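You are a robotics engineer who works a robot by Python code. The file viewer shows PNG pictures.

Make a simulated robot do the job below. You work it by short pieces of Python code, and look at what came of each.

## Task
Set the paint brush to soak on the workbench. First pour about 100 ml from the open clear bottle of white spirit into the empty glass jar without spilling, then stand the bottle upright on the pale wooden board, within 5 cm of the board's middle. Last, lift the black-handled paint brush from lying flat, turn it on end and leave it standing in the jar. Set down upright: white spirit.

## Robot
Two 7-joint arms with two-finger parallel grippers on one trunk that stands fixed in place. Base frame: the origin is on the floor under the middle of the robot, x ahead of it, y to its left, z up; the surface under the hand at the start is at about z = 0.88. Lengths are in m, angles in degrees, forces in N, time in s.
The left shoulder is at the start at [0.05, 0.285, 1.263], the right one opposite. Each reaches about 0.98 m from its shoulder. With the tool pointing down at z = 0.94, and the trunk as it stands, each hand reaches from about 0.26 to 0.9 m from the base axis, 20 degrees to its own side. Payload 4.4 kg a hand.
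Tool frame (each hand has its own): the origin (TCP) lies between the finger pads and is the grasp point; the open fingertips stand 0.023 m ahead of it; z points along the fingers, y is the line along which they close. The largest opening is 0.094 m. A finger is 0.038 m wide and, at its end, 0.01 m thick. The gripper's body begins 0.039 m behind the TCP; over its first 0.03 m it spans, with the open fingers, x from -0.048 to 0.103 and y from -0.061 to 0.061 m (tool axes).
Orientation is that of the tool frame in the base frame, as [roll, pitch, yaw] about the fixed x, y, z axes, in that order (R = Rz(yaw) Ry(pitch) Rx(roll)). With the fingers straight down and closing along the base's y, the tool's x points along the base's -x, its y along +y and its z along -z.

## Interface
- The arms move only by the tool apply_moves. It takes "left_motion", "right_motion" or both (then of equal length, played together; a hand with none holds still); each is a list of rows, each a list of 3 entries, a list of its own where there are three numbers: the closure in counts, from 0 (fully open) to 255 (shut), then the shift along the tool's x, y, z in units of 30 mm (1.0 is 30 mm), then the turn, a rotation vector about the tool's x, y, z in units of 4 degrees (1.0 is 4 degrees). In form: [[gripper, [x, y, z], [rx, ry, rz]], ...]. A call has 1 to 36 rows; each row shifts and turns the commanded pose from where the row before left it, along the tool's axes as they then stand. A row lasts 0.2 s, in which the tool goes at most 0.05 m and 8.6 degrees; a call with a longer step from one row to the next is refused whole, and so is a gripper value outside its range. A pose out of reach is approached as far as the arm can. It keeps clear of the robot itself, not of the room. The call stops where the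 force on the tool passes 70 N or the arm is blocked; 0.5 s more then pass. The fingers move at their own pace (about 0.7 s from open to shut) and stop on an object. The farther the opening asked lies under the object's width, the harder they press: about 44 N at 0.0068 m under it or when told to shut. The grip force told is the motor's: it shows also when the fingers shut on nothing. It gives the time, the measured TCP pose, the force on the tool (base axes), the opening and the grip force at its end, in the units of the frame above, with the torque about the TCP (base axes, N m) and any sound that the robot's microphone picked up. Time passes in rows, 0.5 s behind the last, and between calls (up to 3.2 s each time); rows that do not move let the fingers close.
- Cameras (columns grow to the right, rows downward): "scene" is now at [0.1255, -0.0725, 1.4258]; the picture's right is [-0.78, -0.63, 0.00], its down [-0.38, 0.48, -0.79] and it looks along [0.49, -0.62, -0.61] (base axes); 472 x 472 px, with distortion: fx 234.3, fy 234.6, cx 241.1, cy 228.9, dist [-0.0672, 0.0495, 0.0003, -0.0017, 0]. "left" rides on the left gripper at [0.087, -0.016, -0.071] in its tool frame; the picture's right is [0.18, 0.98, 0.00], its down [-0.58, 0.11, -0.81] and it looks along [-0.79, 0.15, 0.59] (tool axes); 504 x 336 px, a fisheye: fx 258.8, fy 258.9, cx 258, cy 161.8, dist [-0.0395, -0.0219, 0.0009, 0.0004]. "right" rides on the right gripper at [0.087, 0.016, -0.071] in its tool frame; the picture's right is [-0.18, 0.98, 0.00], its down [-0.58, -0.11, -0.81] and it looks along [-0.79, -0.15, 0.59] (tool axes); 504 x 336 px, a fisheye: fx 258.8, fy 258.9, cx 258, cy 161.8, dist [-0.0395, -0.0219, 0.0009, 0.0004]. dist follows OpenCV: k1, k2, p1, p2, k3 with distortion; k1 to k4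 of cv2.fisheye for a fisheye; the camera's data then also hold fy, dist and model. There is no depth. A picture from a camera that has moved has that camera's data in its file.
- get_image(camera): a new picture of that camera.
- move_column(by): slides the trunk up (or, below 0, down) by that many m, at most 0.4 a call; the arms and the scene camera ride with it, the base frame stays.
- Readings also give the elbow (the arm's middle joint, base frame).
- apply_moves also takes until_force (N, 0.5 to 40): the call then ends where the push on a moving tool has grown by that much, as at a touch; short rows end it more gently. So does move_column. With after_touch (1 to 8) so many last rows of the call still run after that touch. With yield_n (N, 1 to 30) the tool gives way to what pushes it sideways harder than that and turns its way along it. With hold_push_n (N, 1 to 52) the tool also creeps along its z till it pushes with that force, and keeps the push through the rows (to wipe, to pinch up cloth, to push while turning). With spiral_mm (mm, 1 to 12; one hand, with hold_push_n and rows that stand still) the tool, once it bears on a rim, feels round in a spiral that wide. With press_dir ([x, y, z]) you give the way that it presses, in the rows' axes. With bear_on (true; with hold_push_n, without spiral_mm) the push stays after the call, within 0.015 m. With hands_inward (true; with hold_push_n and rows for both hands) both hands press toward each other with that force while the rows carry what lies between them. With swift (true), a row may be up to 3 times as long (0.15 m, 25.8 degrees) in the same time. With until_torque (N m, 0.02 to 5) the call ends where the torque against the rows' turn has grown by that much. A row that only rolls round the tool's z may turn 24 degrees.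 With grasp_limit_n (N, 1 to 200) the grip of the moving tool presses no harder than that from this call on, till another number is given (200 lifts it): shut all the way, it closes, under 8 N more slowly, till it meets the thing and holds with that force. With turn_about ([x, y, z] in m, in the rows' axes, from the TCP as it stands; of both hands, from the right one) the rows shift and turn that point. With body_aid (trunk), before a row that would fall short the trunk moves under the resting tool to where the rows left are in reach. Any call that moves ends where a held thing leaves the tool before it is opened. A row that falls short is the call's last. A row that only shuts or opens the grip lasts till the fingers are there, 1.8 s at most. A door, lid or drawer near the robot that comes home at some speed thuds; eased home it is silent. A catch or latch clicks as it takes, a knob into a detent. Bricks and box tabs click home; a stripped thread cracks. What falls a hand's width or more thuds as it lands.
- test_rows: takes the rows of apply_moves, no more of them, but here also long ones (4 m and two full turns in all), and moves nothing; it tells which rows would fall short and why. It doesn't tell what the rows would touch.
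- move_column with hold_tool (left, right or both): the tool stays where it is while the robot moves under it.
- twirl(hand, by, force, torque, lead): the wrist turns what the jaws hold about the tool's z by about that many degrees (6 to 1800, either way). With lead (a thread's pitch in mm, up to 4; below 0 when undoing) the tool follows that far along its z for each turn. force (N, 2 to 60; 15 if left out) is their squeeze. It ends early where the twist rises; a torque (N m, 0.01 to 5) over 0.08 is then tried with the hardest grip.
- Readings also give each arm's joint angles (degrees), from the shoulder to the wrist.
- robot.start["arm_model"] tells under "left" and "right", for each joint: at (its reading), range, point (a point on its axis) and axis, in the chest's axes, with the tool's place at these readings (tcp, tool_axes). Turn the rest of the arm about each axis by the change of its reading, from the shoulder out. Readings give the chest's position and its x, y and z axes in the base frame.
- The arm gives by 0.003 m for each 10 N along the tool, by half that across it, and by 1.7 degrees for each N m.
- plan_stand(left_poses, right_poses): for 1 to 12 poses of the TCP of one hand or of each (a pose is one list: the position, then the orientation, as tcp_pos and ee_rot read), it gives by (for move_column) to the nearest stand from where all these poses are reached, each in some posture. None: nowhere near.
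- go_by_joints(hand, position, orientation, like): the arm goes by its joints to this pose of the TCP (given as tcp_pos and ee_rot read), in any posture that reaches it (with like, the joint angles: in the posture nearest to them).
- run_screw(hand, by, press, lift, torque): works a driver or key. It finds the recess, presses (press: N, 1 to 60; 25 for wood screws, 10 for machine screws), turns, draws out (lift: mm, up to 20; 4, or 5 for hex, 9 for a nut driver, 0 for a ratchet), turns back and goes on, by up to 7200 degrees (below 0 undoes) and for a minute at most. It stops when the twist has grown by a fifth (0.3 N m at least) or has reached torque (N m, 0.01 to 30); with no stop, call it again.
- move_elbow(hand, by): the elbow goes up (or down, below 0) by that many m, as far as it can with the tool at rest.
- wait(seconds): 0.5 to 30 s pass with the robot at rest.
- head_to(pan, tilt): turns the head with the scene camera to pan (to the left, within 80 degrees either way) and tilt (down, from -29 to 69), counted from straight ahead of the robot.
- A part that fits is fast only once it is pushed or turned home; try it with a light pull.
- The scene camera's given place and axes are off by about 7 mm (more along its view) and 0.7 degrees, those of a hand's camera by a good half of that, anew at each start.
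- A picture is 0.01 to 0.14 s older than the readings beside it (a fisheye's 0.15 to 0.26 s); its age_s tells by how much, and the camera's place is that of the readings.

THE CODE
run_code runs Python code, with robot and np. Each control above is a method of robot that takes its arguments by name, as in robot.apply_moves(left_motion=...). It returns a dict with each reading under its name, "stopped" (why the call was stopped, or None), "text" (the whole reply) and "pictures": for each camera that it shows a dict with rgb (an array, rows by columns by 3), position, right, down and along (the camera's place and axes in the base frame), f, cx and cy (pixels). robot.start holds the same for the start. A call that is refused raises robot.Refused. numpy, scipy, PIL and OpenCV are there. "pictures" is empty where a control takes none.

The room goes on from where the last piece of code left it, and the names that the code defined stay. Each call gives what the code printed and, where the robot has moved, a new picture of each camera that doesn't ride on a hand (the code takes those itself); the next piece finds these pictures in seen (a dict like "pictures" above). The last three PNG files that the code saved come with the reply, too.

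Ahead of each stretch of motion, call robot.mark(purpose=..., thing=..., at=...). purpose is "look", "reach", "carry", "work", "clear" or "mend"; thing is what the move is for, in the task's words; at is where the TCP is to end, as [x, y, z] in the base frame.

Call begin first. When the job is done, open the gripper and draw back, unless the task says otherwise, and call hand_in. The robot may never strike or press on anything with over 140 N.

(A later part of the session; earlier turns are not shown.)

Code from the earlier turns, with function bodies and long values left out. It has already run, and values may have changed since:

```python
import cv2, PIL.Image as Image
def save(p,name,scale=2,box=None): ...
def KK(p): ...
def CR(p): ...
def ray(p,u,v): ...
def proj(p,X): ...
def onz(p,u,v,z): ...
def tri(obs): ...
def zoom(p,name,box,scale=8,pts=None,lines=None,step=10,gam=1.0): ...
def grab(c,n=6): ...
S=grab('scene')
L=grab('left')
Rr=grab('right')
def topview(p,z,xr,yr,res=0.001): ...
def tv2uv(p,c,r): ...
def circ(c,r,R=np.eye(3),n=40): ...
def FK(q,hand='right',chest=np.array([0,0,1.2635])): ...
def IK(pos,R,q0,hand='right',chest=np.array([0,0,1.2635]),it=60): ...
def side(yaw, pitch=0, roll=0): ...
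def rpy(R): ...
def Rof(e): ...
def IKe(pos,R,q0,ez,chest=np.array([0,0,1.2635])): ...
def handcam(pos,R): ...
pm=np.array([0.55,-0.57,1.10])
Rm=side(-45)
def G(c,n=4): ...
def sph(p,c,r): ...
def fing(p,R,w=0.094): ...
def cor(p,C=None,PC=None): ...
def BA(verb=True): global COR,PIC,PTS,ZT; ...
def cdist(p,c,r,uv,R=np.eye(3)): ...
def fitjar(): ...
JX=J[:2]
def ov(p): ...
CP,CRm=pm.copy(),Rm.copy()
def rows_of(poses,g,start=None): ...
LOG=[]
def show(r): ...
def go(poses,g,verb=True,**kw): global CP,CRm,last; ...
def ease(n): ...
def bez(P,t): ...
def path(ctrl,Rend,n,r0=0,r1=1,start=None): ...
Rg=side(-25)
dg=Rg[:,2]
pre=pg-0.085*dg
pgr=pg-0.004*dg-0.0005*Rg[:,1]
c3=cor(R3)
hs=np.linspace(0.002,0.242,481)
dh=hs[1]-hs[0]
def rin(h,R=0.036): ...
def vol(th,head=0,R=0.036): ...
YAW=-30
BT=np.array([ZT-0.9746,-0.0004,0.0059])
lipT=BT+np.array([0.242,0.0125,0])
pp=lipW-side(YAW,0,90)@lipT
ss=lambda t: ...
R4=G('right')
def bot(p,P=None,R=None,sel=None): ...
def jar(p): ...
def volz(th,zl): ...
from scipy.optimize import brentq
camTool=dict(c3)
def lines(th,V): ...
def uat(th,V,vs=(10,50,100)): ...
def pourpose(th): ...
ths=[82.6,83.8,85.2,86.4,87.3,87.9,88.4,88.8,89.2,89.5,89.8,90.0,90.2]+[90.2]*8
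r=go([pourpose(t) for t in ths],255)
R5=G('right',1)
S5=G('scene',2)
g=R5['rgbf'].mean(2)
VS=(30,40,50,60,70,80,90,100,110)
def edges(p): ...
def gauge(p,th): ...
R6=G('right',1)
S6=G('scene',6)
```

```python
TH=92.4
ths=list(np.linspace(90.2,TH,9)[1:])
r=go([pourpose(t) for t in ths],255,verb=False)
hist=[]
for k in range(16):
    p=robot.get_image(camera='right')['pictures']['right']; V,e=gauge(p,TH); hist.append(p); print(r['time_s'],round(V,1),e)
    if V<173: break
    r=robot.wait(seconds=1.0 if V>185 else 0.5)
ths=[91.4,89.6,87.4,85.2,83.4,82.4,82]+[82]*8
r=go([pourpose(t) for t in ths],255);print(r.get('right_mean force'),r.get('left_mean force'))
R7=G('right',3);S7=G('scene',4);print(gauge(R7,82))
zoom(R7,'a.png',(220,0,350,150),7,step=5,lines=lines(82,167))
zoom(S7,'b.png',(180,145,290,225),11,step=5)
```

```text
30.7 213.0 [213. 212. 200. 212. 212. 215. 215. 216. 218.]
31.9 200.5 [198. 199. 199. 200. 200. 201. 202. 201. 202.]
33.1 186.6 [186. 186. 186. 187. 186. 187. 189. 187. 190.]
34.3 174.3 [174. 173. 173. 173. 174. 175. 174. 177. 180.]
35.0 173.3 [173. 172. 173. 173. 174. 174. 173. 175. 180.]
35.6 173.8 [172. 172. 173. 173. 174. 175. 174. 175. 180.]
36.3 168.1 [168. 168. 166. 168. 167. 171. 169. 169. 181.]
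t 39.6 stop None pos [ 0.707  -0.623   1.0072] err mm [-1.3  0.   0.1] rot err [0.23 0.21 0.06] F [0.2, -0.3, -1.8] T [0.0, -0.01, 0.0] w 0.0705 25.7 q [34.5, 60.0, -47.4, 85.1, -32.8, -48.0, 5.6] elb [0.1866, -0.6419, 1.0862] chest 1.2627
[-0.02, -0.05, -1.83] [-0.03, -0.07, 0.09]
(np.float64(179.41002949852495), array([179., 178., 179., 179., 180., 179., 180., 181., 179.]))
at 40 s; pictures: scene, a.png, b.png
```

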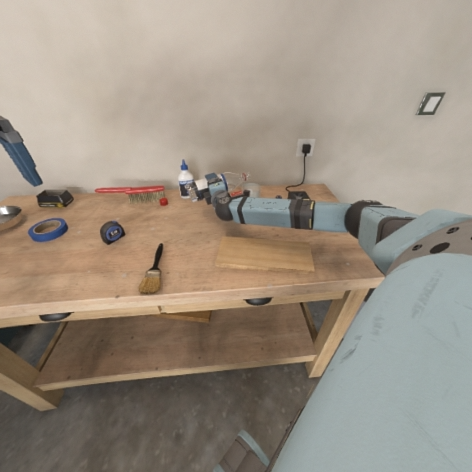

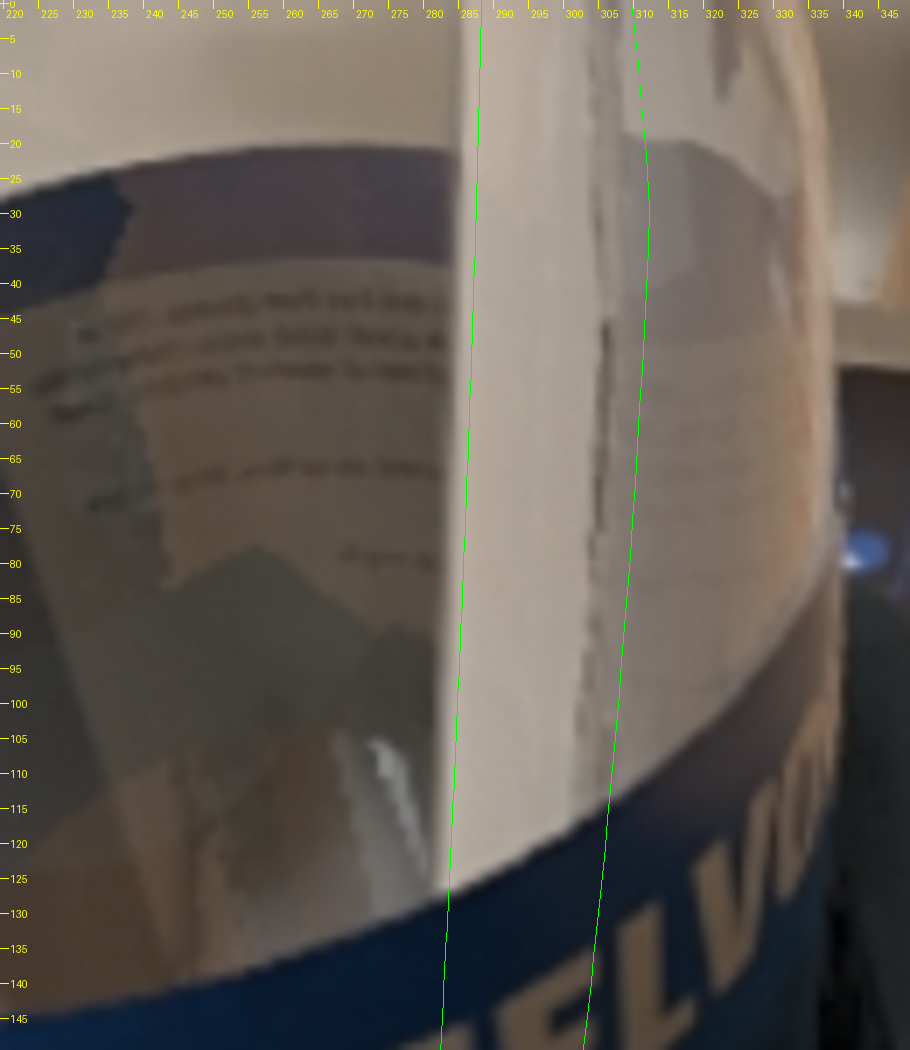

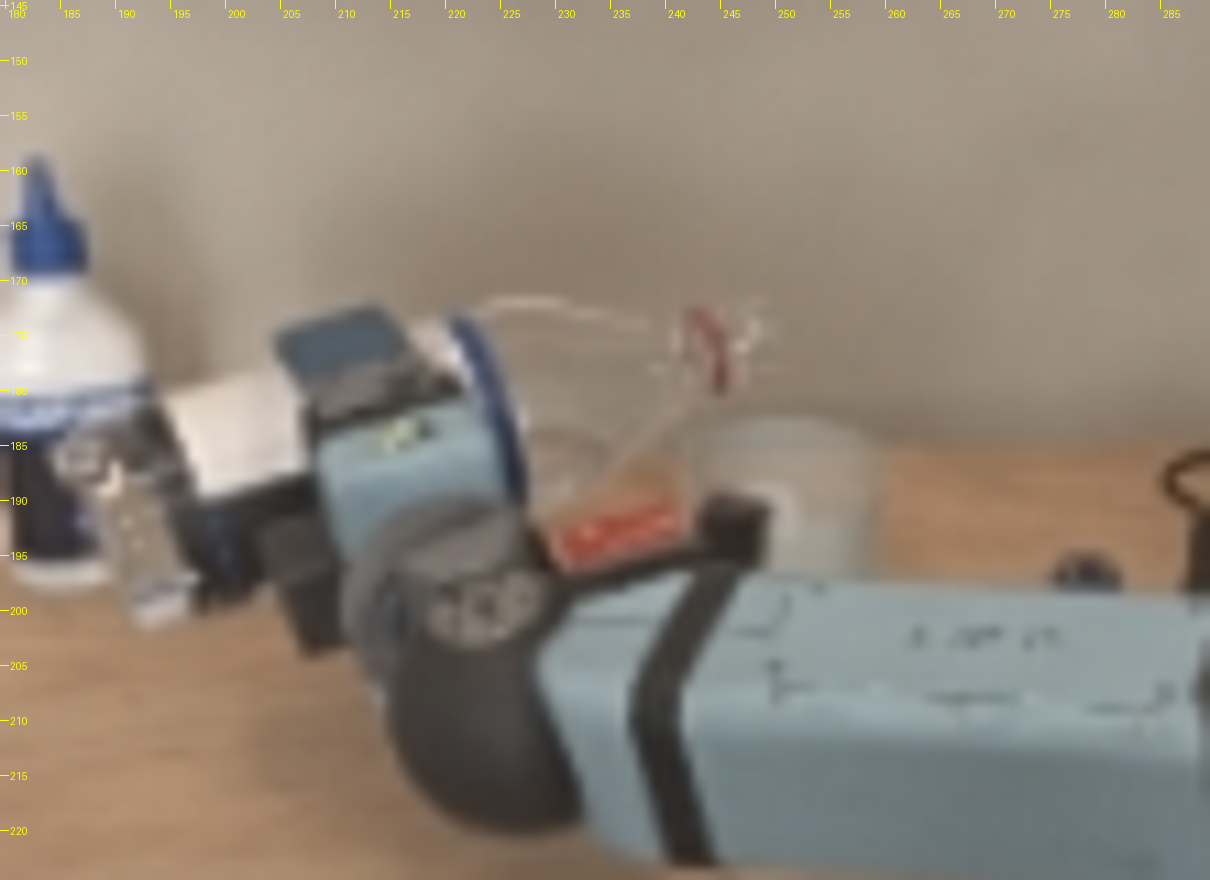

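```python
R8=G('right',4);print(gauge(R8,82))
for P_ in (R4,R7,R8):
    g=P_['rgbf'].mean(2)
    print(g[47:54,264:314].mean(0).round(0))
    print(CR(P_)[2])
for V in (170,180,190,260,270): print(V,uat(82,V))
zoom(R8,'a.png',(220,0,350,150),7,step=5,lines=lines(82,179))
zoom(hist[-1],'b.png',(220,0,350,150),7,step=5,lines=lines(92.4,168))
```

```text
(np.float64(179.35328185328174), array([179., 178., 179., 179., 180., 179., 180., 181., 179.]))
[ 74.  73.  71.  71.  94. 154. 197. 198. 195. 194. 185. 162. 129. 114. 111. 111. 118. 146. 160. 140. 119. 118. 118. 118. 118. 119. 118. 117. 117.
 117. 117. 117. 117. 116. 113. 114. 127. 135. 140. 142. 142. 140. 132. 127. 130. 132. 131. 125. 109. 100.]
[-0.999   0.0238  0.0378]
[ 70.  70.  69.  72.  75.  74.  71.  70.  72.  72.  71.  69.  70.  69.  69.  71.  73.  69.  70.  81. 106. 144. 168. 171. 169. 167. 165. 165. 164.
 163. 162. 161. 161. 163. 162. 160. 159. 158. 157. 157. 153. 134.  94. 110. 125. 122. 120. 118. 116. 115.]
[-0.9989  0.0318  0.0354]
[ 71.  70.  70.  72.  76.  74.  71.  71.  73.  73.  71.  69.  71.  70.  70.  72.  74.  70.  71.  82. 107. 146. 170. 172. 170. 168. 167. 166. 165.
 164. 163. 162. 163. 164. 163. 161. 160. 159. 159. 158. 154. 134.  95. 111. 126. 123. 121. 119. 117. 116.]
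[-0.9989  0.0318  0.0354]
170 [array([309.8, 310.4, 307. ]), array([287.3, 286.3, 284.4])]
180 [array([306.4, 307.1, 304. ]), array([285. , 284.2, 282.7])]
190 [array([302.9, 303.7, 300.9]), array([282.8, 282.2, 281.1])]
260 [array([276.7, 278.2, 278.2]), array([268.6, 269.6, 270.5])]
270 [array([272.7, 274.3, 274.8]), array([266.8, 268. , 269.1])]
at 40 s; pictures: a.png, b.png
```

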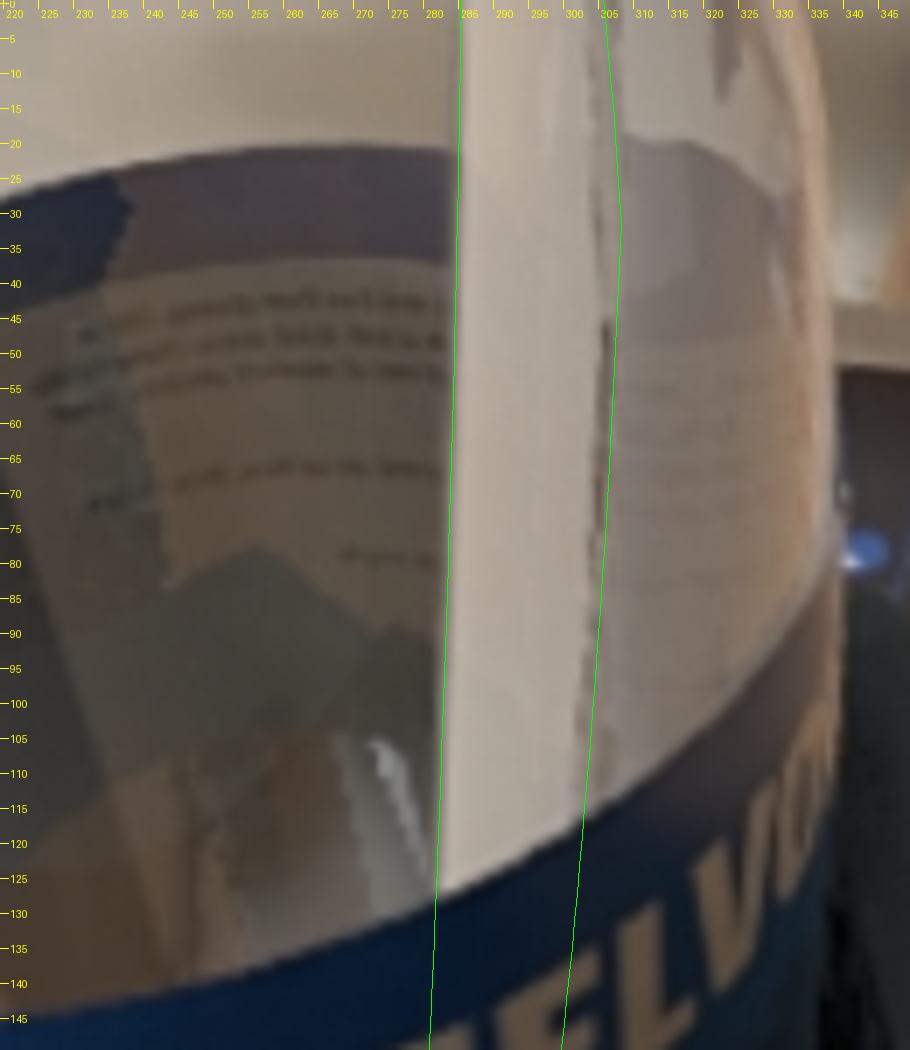

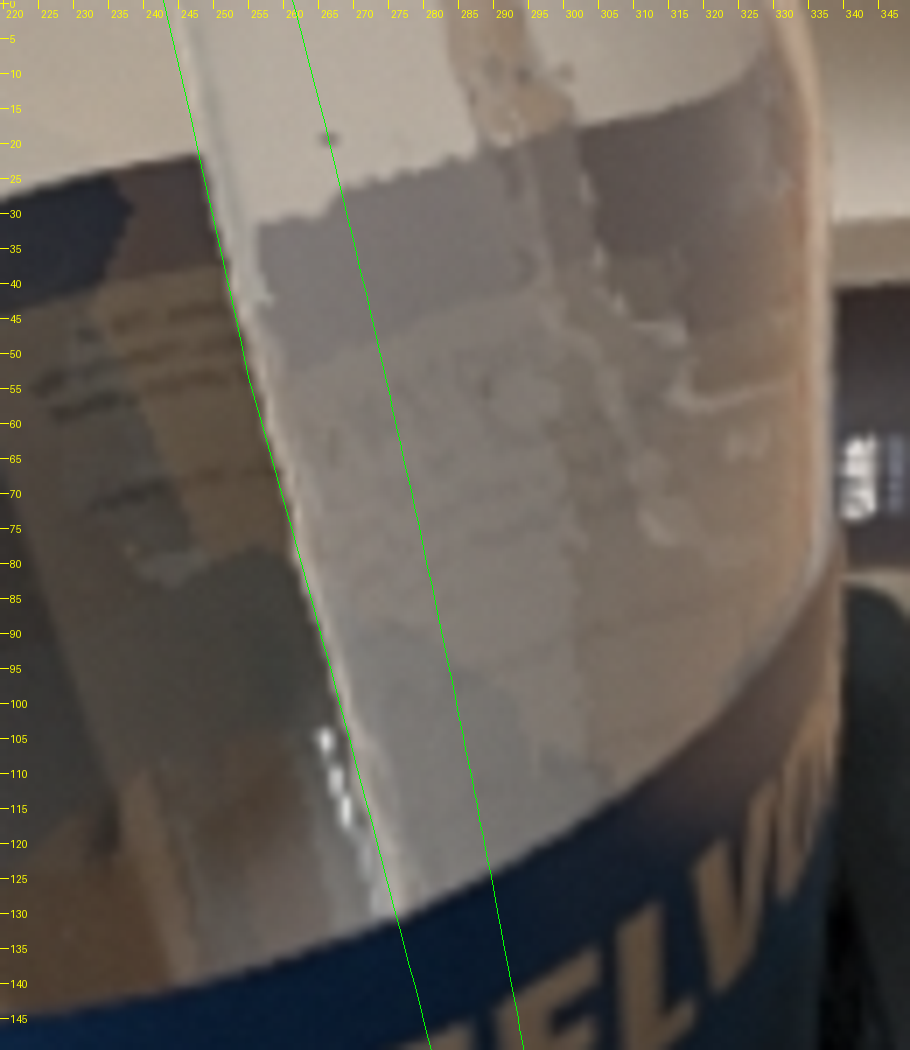

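```python
TH=92.8
ths=[83,85,87.3,89.3,90.8,91.8,92.4,92.7,TH,TH]
robot.mark(purpose='work',thing='pour white spirit into the glass jar',at=pp.tolist())
r=go([pourpose(t) for t in ths],255,verb=False)
for k in range(5):
    p=robot.get_image(camera='right')['pictures']['right']; V,e=gauge(p,TH); hist.append(p); print(r['time_s'],round(V,1),e)
    if V<157 and k>=1: break
    r=robot.wait(seconds=0.5)
ths=[91.6,89.6,87.4,85.2,83.4,82.4,82]+[82]*6
r=go([pourpose(t) for t in ths],255);print(r.get('right_mean force'),r.get('left_mean force'))
R9=G('right',3);print(gauge(R9,82))
zoom(R9,'a.png',(220,0,350,150),7,step=5,lines=lines(82,166))
# board corners
Sc,Rc,Lc=cor(S),cor(Rr),cor(L)
print(tri([(Sc,222,236.2),(Rc,256.5,105.5),(Lc,57.5,13.5)]),tri([(Sc,214.7,262.5),(Rc,308,68.5)]))
for z in (.895,.9):
    C4=np.array([onz(Sc,u,v,z) for u,v in [(222,236.2),(308.7,241.5),(313.7,270.5),(214.7,262.5)]]);print(C4,C4.mean(0))
```

```text
41.7 150.3 [148. 148. 148. 138. 151. 150. 152. 154. 177.]
42.4 154.4 [154. 153. 154. 154. 155. 154. 156. 157. 177.]
t 45.2 stop None pos [ 0.7093 -0.6227  1.007 ] err mm [ 1.   0.3 -0.1] rot err [ 0.09 -0.05  0.  ] F [0.3, -0.5, -0.9] T [-0.03, 0.02, 0.01] w 0.0705 25.3 q [34.1, 59.7, -46.7, 85.0, -33.4, -47.9, 5.5] elb [0.1872, -0.6408, 1.0859] chest 1.2627
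[-0.13, -0.02, -1.55] [-0.02, -0.04, -0.06]
(np.float64(170.9071949947864), array([171., 170., 171., 171., 171., 172., 171., 173., 171.]))
(array([ 0.5804, -0.5291,  0.8975]), [array([ 0.0057, -0.068 ]), array([ 0.0506, -0.2256]), array([-0.0366,  0.0971])]) (array([ 0.5111, -0.423 ,  0.8953]), [array([0.3463, 0.3812]), array([0.1651, 0.8496])])
[[ 0.5823 -0.531   0.895 ]
 [ 0.3352 -0.7003  0.895 ]
 [ 0.263  -0.5879  0.895 ]
 [ 0.5133 -0.4237  0.895 ]] [ 0.4235 -0.5607  0.895 ]
[[ 0.578  -0.5267  0.9   ]
 [ 0.3333 -0.6944  0.9   ]
 [ 0.2618 -0.583   0.9   ]
 [ 0.5097 -0.4204  0.9   ]] [ 0.4207 -0.5561  0.9   ]
at 45 s; pictures: scene, a.png
```

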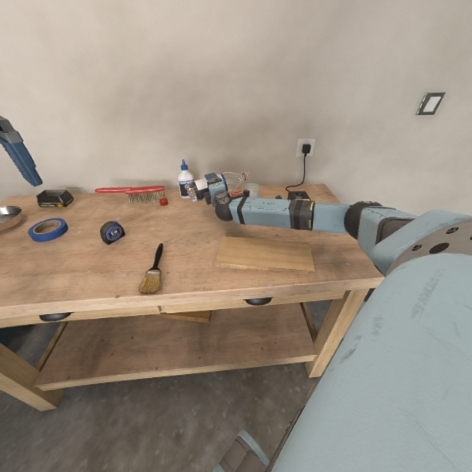

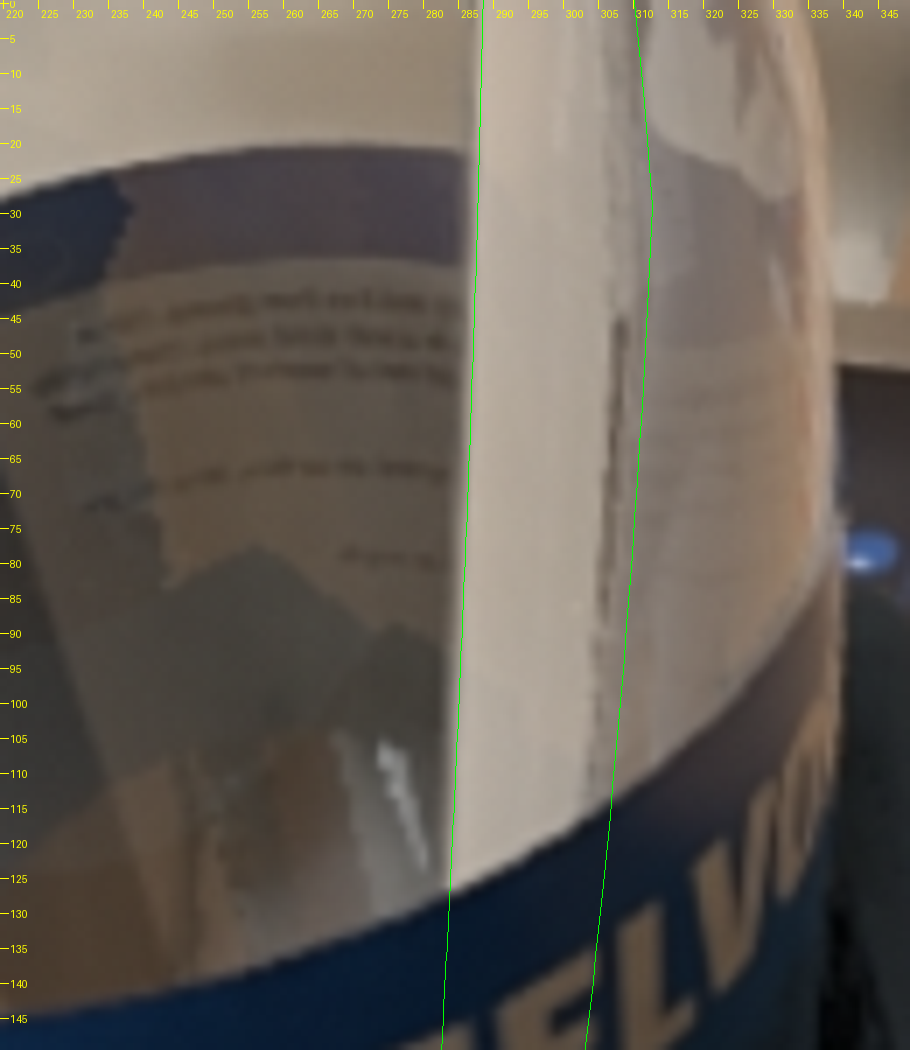

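```python
def swivel(E,W,Sh):
    a=(W-Sh)/np.linalg.norm(W-Sh); d=np.array([0,0,-1.]);d-=a*(d@a);d/=np.linalg.norm(d); o=np.cross(d,a); e=E-Sh
    return np.degrees(np.arctan2(e@o,e@d))
for l in LOG[:4]:
    pts=FK(l['right_joint angles'])[2];print(swivel(pts[3],pts[5],pts[1]))
def simq(q,poses,cz=1.263):
    out=[]
    for p,R in poses:
        q,e=IK(p,R,q,chest=np.array([0,0,cz]));out.append((q,e))
    return out
q=np.array([44.1, 78.4, -64.5, 118.8, -18.1, -85.3, -77.1])
o=simq(q,path([[0.62,-0.53,1.02],pre-0.06*dg,pre],Rg,12,0,.9,start=(pm,Rm)));print(o[-1][0],LOG[0]['right_joint angles'])
o=simq(LOG[1]['right_joint angles'],path([pp],side(-30,0,82),20,start=(pgr,Rg)));print(o[-1][0],LOG[2]['right_joint angles'])
BC=np.array([0.422,-0.558]);ZB=0.898
Rb=side(-12); pb=np.array([*BC,ZB])-Rb@BT; print(pb)
N=28;psB=[]
for i in range(1,N+1):
    t=ss((i-3)/(N-3)); p=bez([CP,CP+[-0.06,0.03,0.04],pb+[0.01,0,0.075],pb+[0,0,0.010]],t)
    psB.append((p,side(YAW+(-12-YAW)*t,0,82*(1-ss(i/18)))))
print(robot.test_rows(right_motion=rows_of(psB+[(pb,Rb),(pb-0.04*Rb[:,2],Rb),(pb-0.08*Rb[:,2],Rb)],255))['text'])
o=simq(last['right_joint angles'],psB+[(pb-0.07*Rb[:,2],Rb)])
for (q,e),(p,R) in list(zip(o,psB+[(pb,Rb)]))[::3]+[(o[-1],(pb,Rb))]: print(q.round(0),round(e,4),FK(q)[2][3],p,'bottom z',circ(p+R@BT,.037,R[:,[1,2,0]])[:,2].min().round(3))
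```

```text
85.55685963386787
82.46218634970542
79.18283388757362
77.59026390662487
[ 49.1405  52.8577 -69.6242  82.4215 -33.7053 -54.9506 -70.3315] [49.9, 53.0, -70.9, 82.6, -33.7, -55.3, -69.8]
[ 32.556   58.8408 -44.1311  84.8735 -33.7203 -47.2558   4.1351] [34.1, 59.6, -46.9, 84.8, -33.9, -47.9, 5.9]
[ 0.4161 -0.5572  0.9928]
every row is in reach
[ 34.  60. -47.  85. -33. -48.   5.] 0.0 [ 0.1876 -0.6402  1.0855] [ 0.7083 -0.623   1.0071] bottom z 0.957
[ 36.  61. -50.  85. -33. -49.  -4.] 0.0 [ 0.189  -0.6433  1.0929] [ 0.7074 -0.6226  1.0077] bottom z 0.943
[ 38.  64. -54.  89. -32. -50. -19.] 0.0 [ 0.181  -0.655   1.1126] [ 0.6938 -0.6168  1.015 ] bottom z 0.93
[ 38.  70. -59.  96. -31. -53. -36.] 0.0 [ 0.1573 -0.6737  1.1443] [ 0.6587 -0.6055  1.0275] bottom z 0.928
[ 37.  78. -63. 107. -32. -56. -49.] 0.0 [ 0.1192 -0.6925  1.1864] [ 0.601  -0.591   1.0393] bottom z 0.938
[ 33.  87. -66. 117. -37. -59. -55.] 0.0 [ 0.0788 -0.7035  1.2344] [ 0.532  -0.5766  1.0445] bottom z 0.948
[ 29.  94. -70. 124. -44. -63. -50.] 0.0 [ 0.0517 -0.7053  1.2746] [ 0.4709 -0.5655  1.0397] bottom z 0.945
[ 26.  97. -74. 127. -51. -65. -44.] 0.0 [ 0.0419 -0.7044  1.2928] [ 0.4328 -0.5593  1.0259] bottom z 0.931
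[ 24.  97. -76. 127. -56. -66. -41.] 0.0001 [ 0.0422 -0.7044  1.2925] [ 0.4183 -0.5573  1.0101] bottom z 0.915
[ 24.  96. -76. 126. -57. -66. -40.] 0.0 [ 0.0437 -0.7046  1.2892] [ 0.4161 -0.5572  1.0028] bottom z 0.908
[ 19.  99. -83. 131. -64. -75. -38.] 0.0001 [ 0.037  -0.7028  1.3088] [ 0.4161 -0.5572  0.9928] bottom z 0.898
at 45 s; pictures: scene
```

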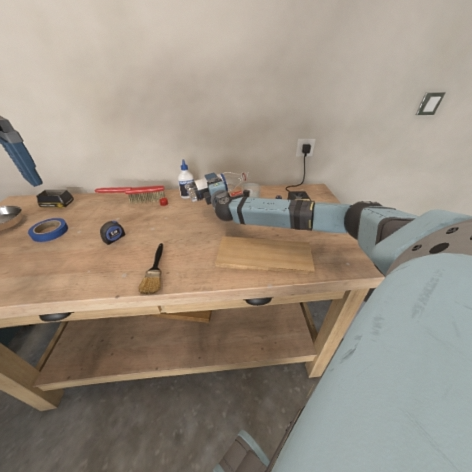

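```python
robot.mark(purpose='carry',thing='bottle of white spirit',at=pb.tolist())
r=go(psB,255)
ps=[(CP-np.array([0,0,0.0025*i]),Rb) for i in range(1,9)]
r=go(ps,255,until_force=3);print(r['text'])
R10=G('right');R10['id']='R10';S10=G('scene');S10['id']='S10';L10=G('left');L10['id']='L'
zoom(R10,'a.png',(0,0,504,336),3,step=50)
zoom(S10,'b.png',(190,145,330,290),8,step=10)
```

```text
t 51.0 stop None pos [ 0.4164 -0.557   1.0027] err mm [ 0.3  0.2 -0.1] rot err [ 0.11 -0.17 -0.2 ] F [0.2, 0.6, -1.3] T [-0.01, 0.0, 0.01] w 0.0705 24.5 q [21.2, 96.0, -73.9, 125.6, -57.3, -66.7, -40.2] elb [0.047, -0.7077, 1.2914] chest 1.2652
t 52.7 stop stopped in row 6 (right hand): the force on the tool changed by as much as was asked; the commanded pose now lies on the row's line, as far along as the tool got pos [ 0.4161 -0.5573  0.9928] err mm [0. 0. 0.] rot err [0. 0. 0.] F [1.3, 0.6, 0.5] T [-0.03, -0.01, 0.0] w 0.0705 24.7 q [20.7, 94.8, -74.3, 124.6, -58.1, -67.3, -40.1] elb [0.049, -0.7088, 1.283] chest 1.2652
time_s: 52.7
left_tcp_pos: [0.5066, -0.0693, 1.3074]
left_ee_rot: [180.0, 0.1, 180.0]
left_contact_force: [0.1, -0.7, 0.1]
left_torque: [0.02, -0.02, -0.01]
left_grip_width: 0.0937
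left_grasp_force: 0.1
left_joint angles: [100.4, 5.9, -73.7, 89.0, -79.4, 107.3, -93.8]
left_elbow: [0.4628, 0.3088, 1.3461]
right_tcp_pos: [0.4161, -0.5573, 0.9928]
right_ee_rot: [-32.2, -89.7, -160.0]
right_contact_force: [1.3, 0.6, 0.5]
right_torque: [-0.03, -0.01, 0.0]
right_grip_width: 0.0705
right_grasp_force: 24.7
right_joint angles: [20.7, 94.8, -74.3, 124.6, -58.1, -67.3, -40.1]
right_elbow: [0.049, -0.7088, 1.283]
right joints allow a turn about the tool's z of: [210.0, -130.0]
trunk travel left (down, up): [-0.344, 0.22]
chest position: [0.0013, -0.0001, 1.2652]
chest axes: [[1.0, 0.0, 0.0], [0.0, 1.0, -0.0001], [0.0, 0.0001, 1.0]]
head pan, tilt: [-51.3, 37.9]
stopped in row 6 (right hand): the force on the tool changed by as much as was asked; the commanded pose now lies on the row's line, as far along as the tool got
at 53 s; pictures: scene, a.png, b.png
```

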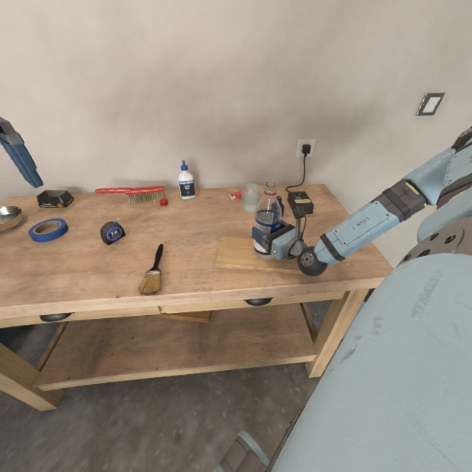

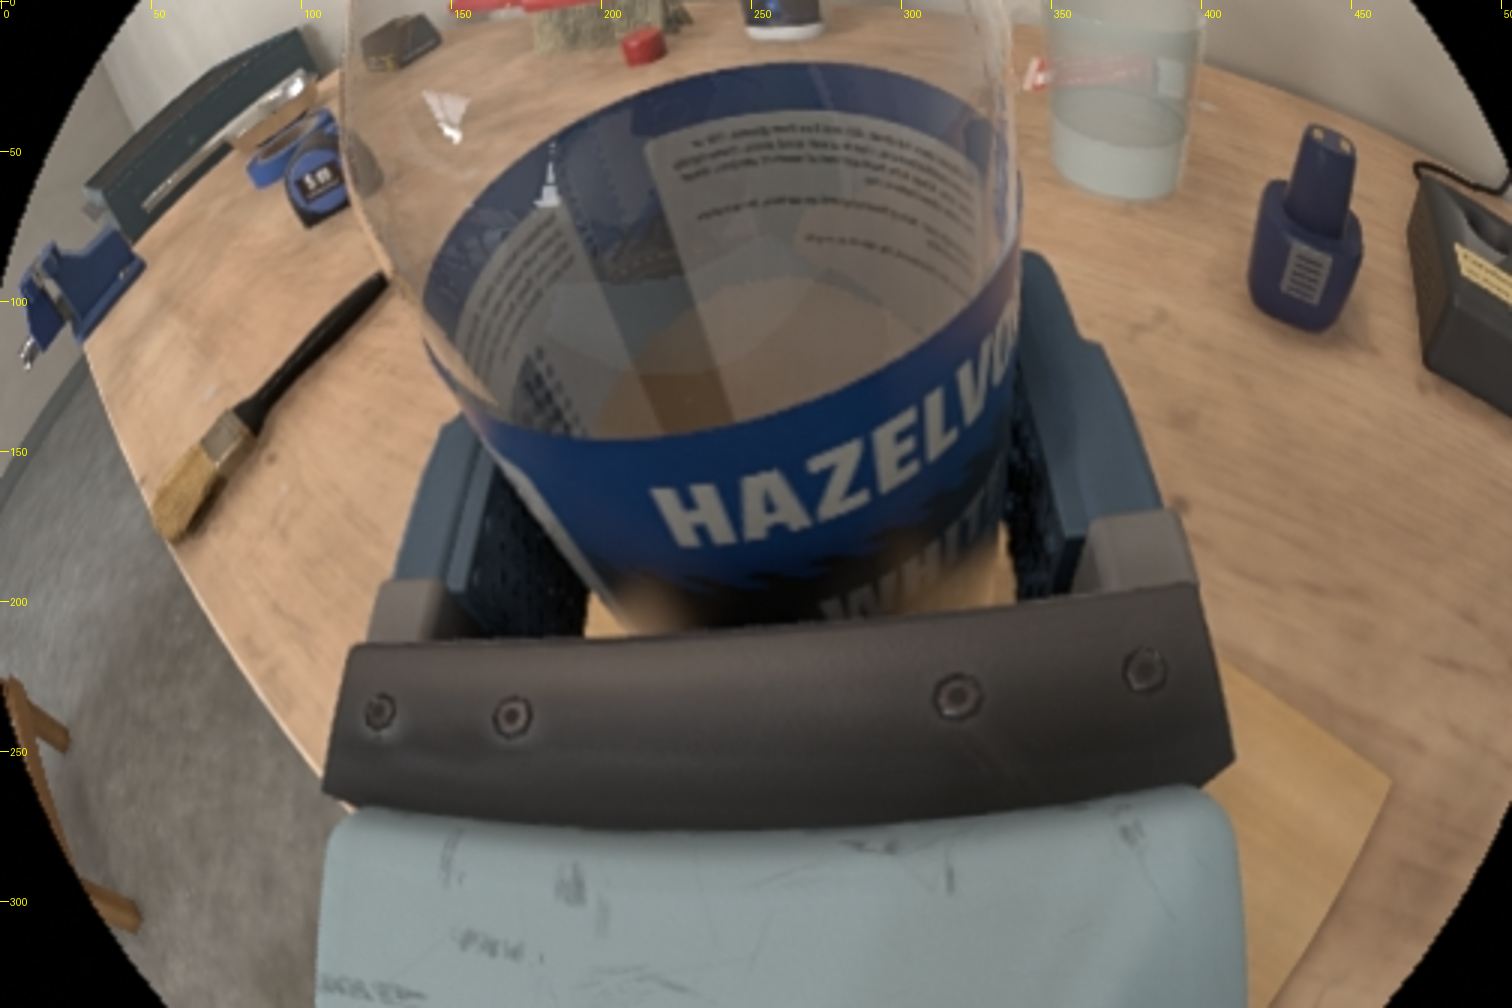

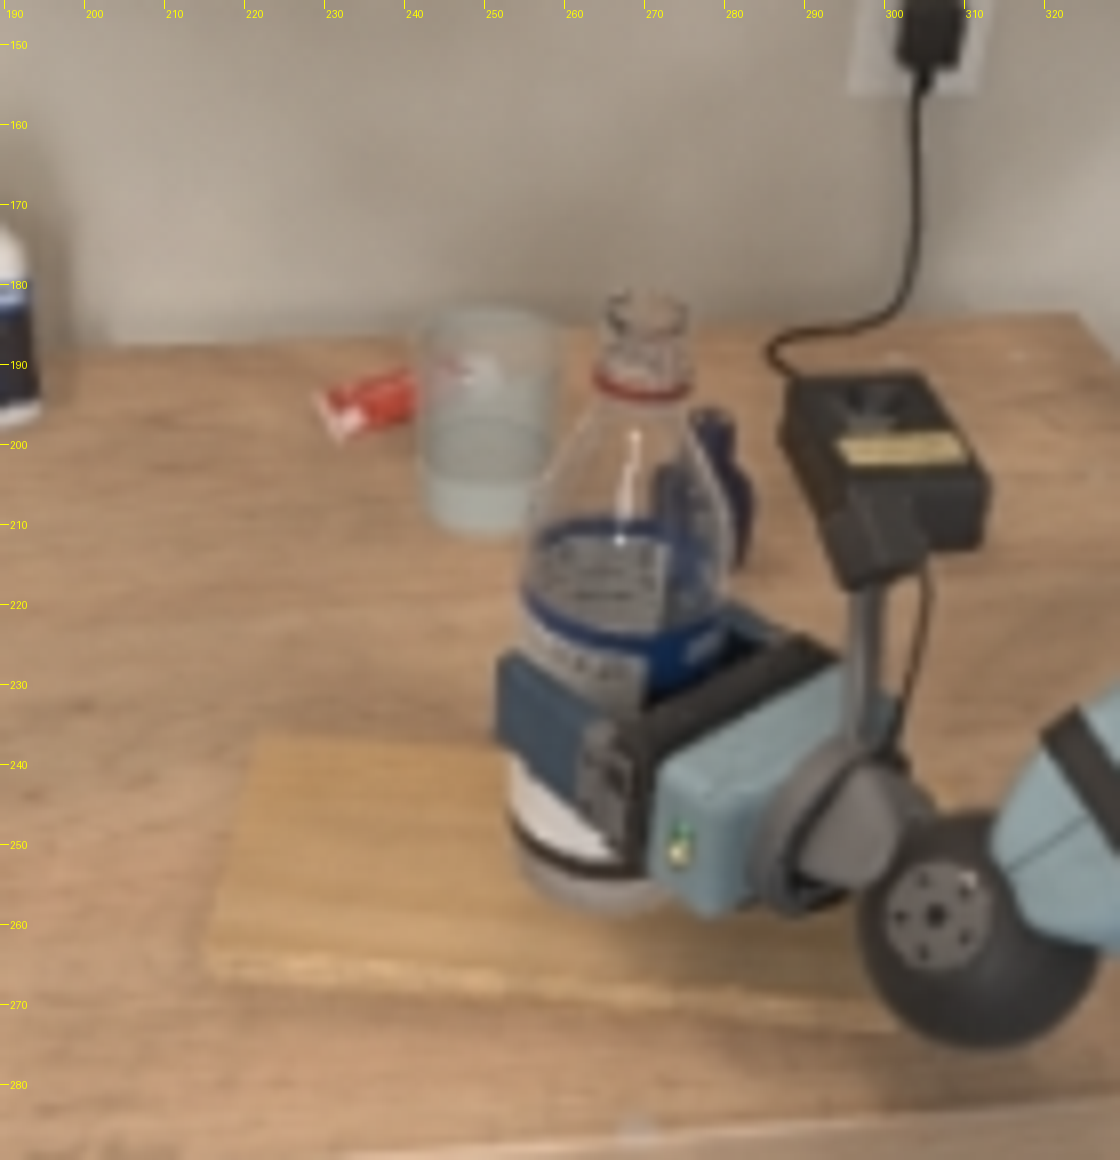

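```python
c10=cor(R10)
zoom(R10,'a.png',(335,0,415,75),14,step=5,pts=np.concatenate([proj(c10,circ([*JX,ZT+h],r_,n=25)) for h,r_ in [(0.001,.033),(0.032,.034),(.096,.0395)]]))
ims=[topview(cor(p),0.889,(0.56,0.76),(-0.40,-0.19),0.0003) for p in (S,L,R10,Rr)]
W,H=ims[0].size;im=Image.new('RGB',(2*W,2*H))
for i,x in enumerate(ims): im.paste(x,((i%2)*W,(i//2)*H))
im.save('b.png')
zoom(R10,'c.png',(40,80,140,190),10,step=5)
```

```text
at 53 s; pictures: a.png, b.png, c.png
```

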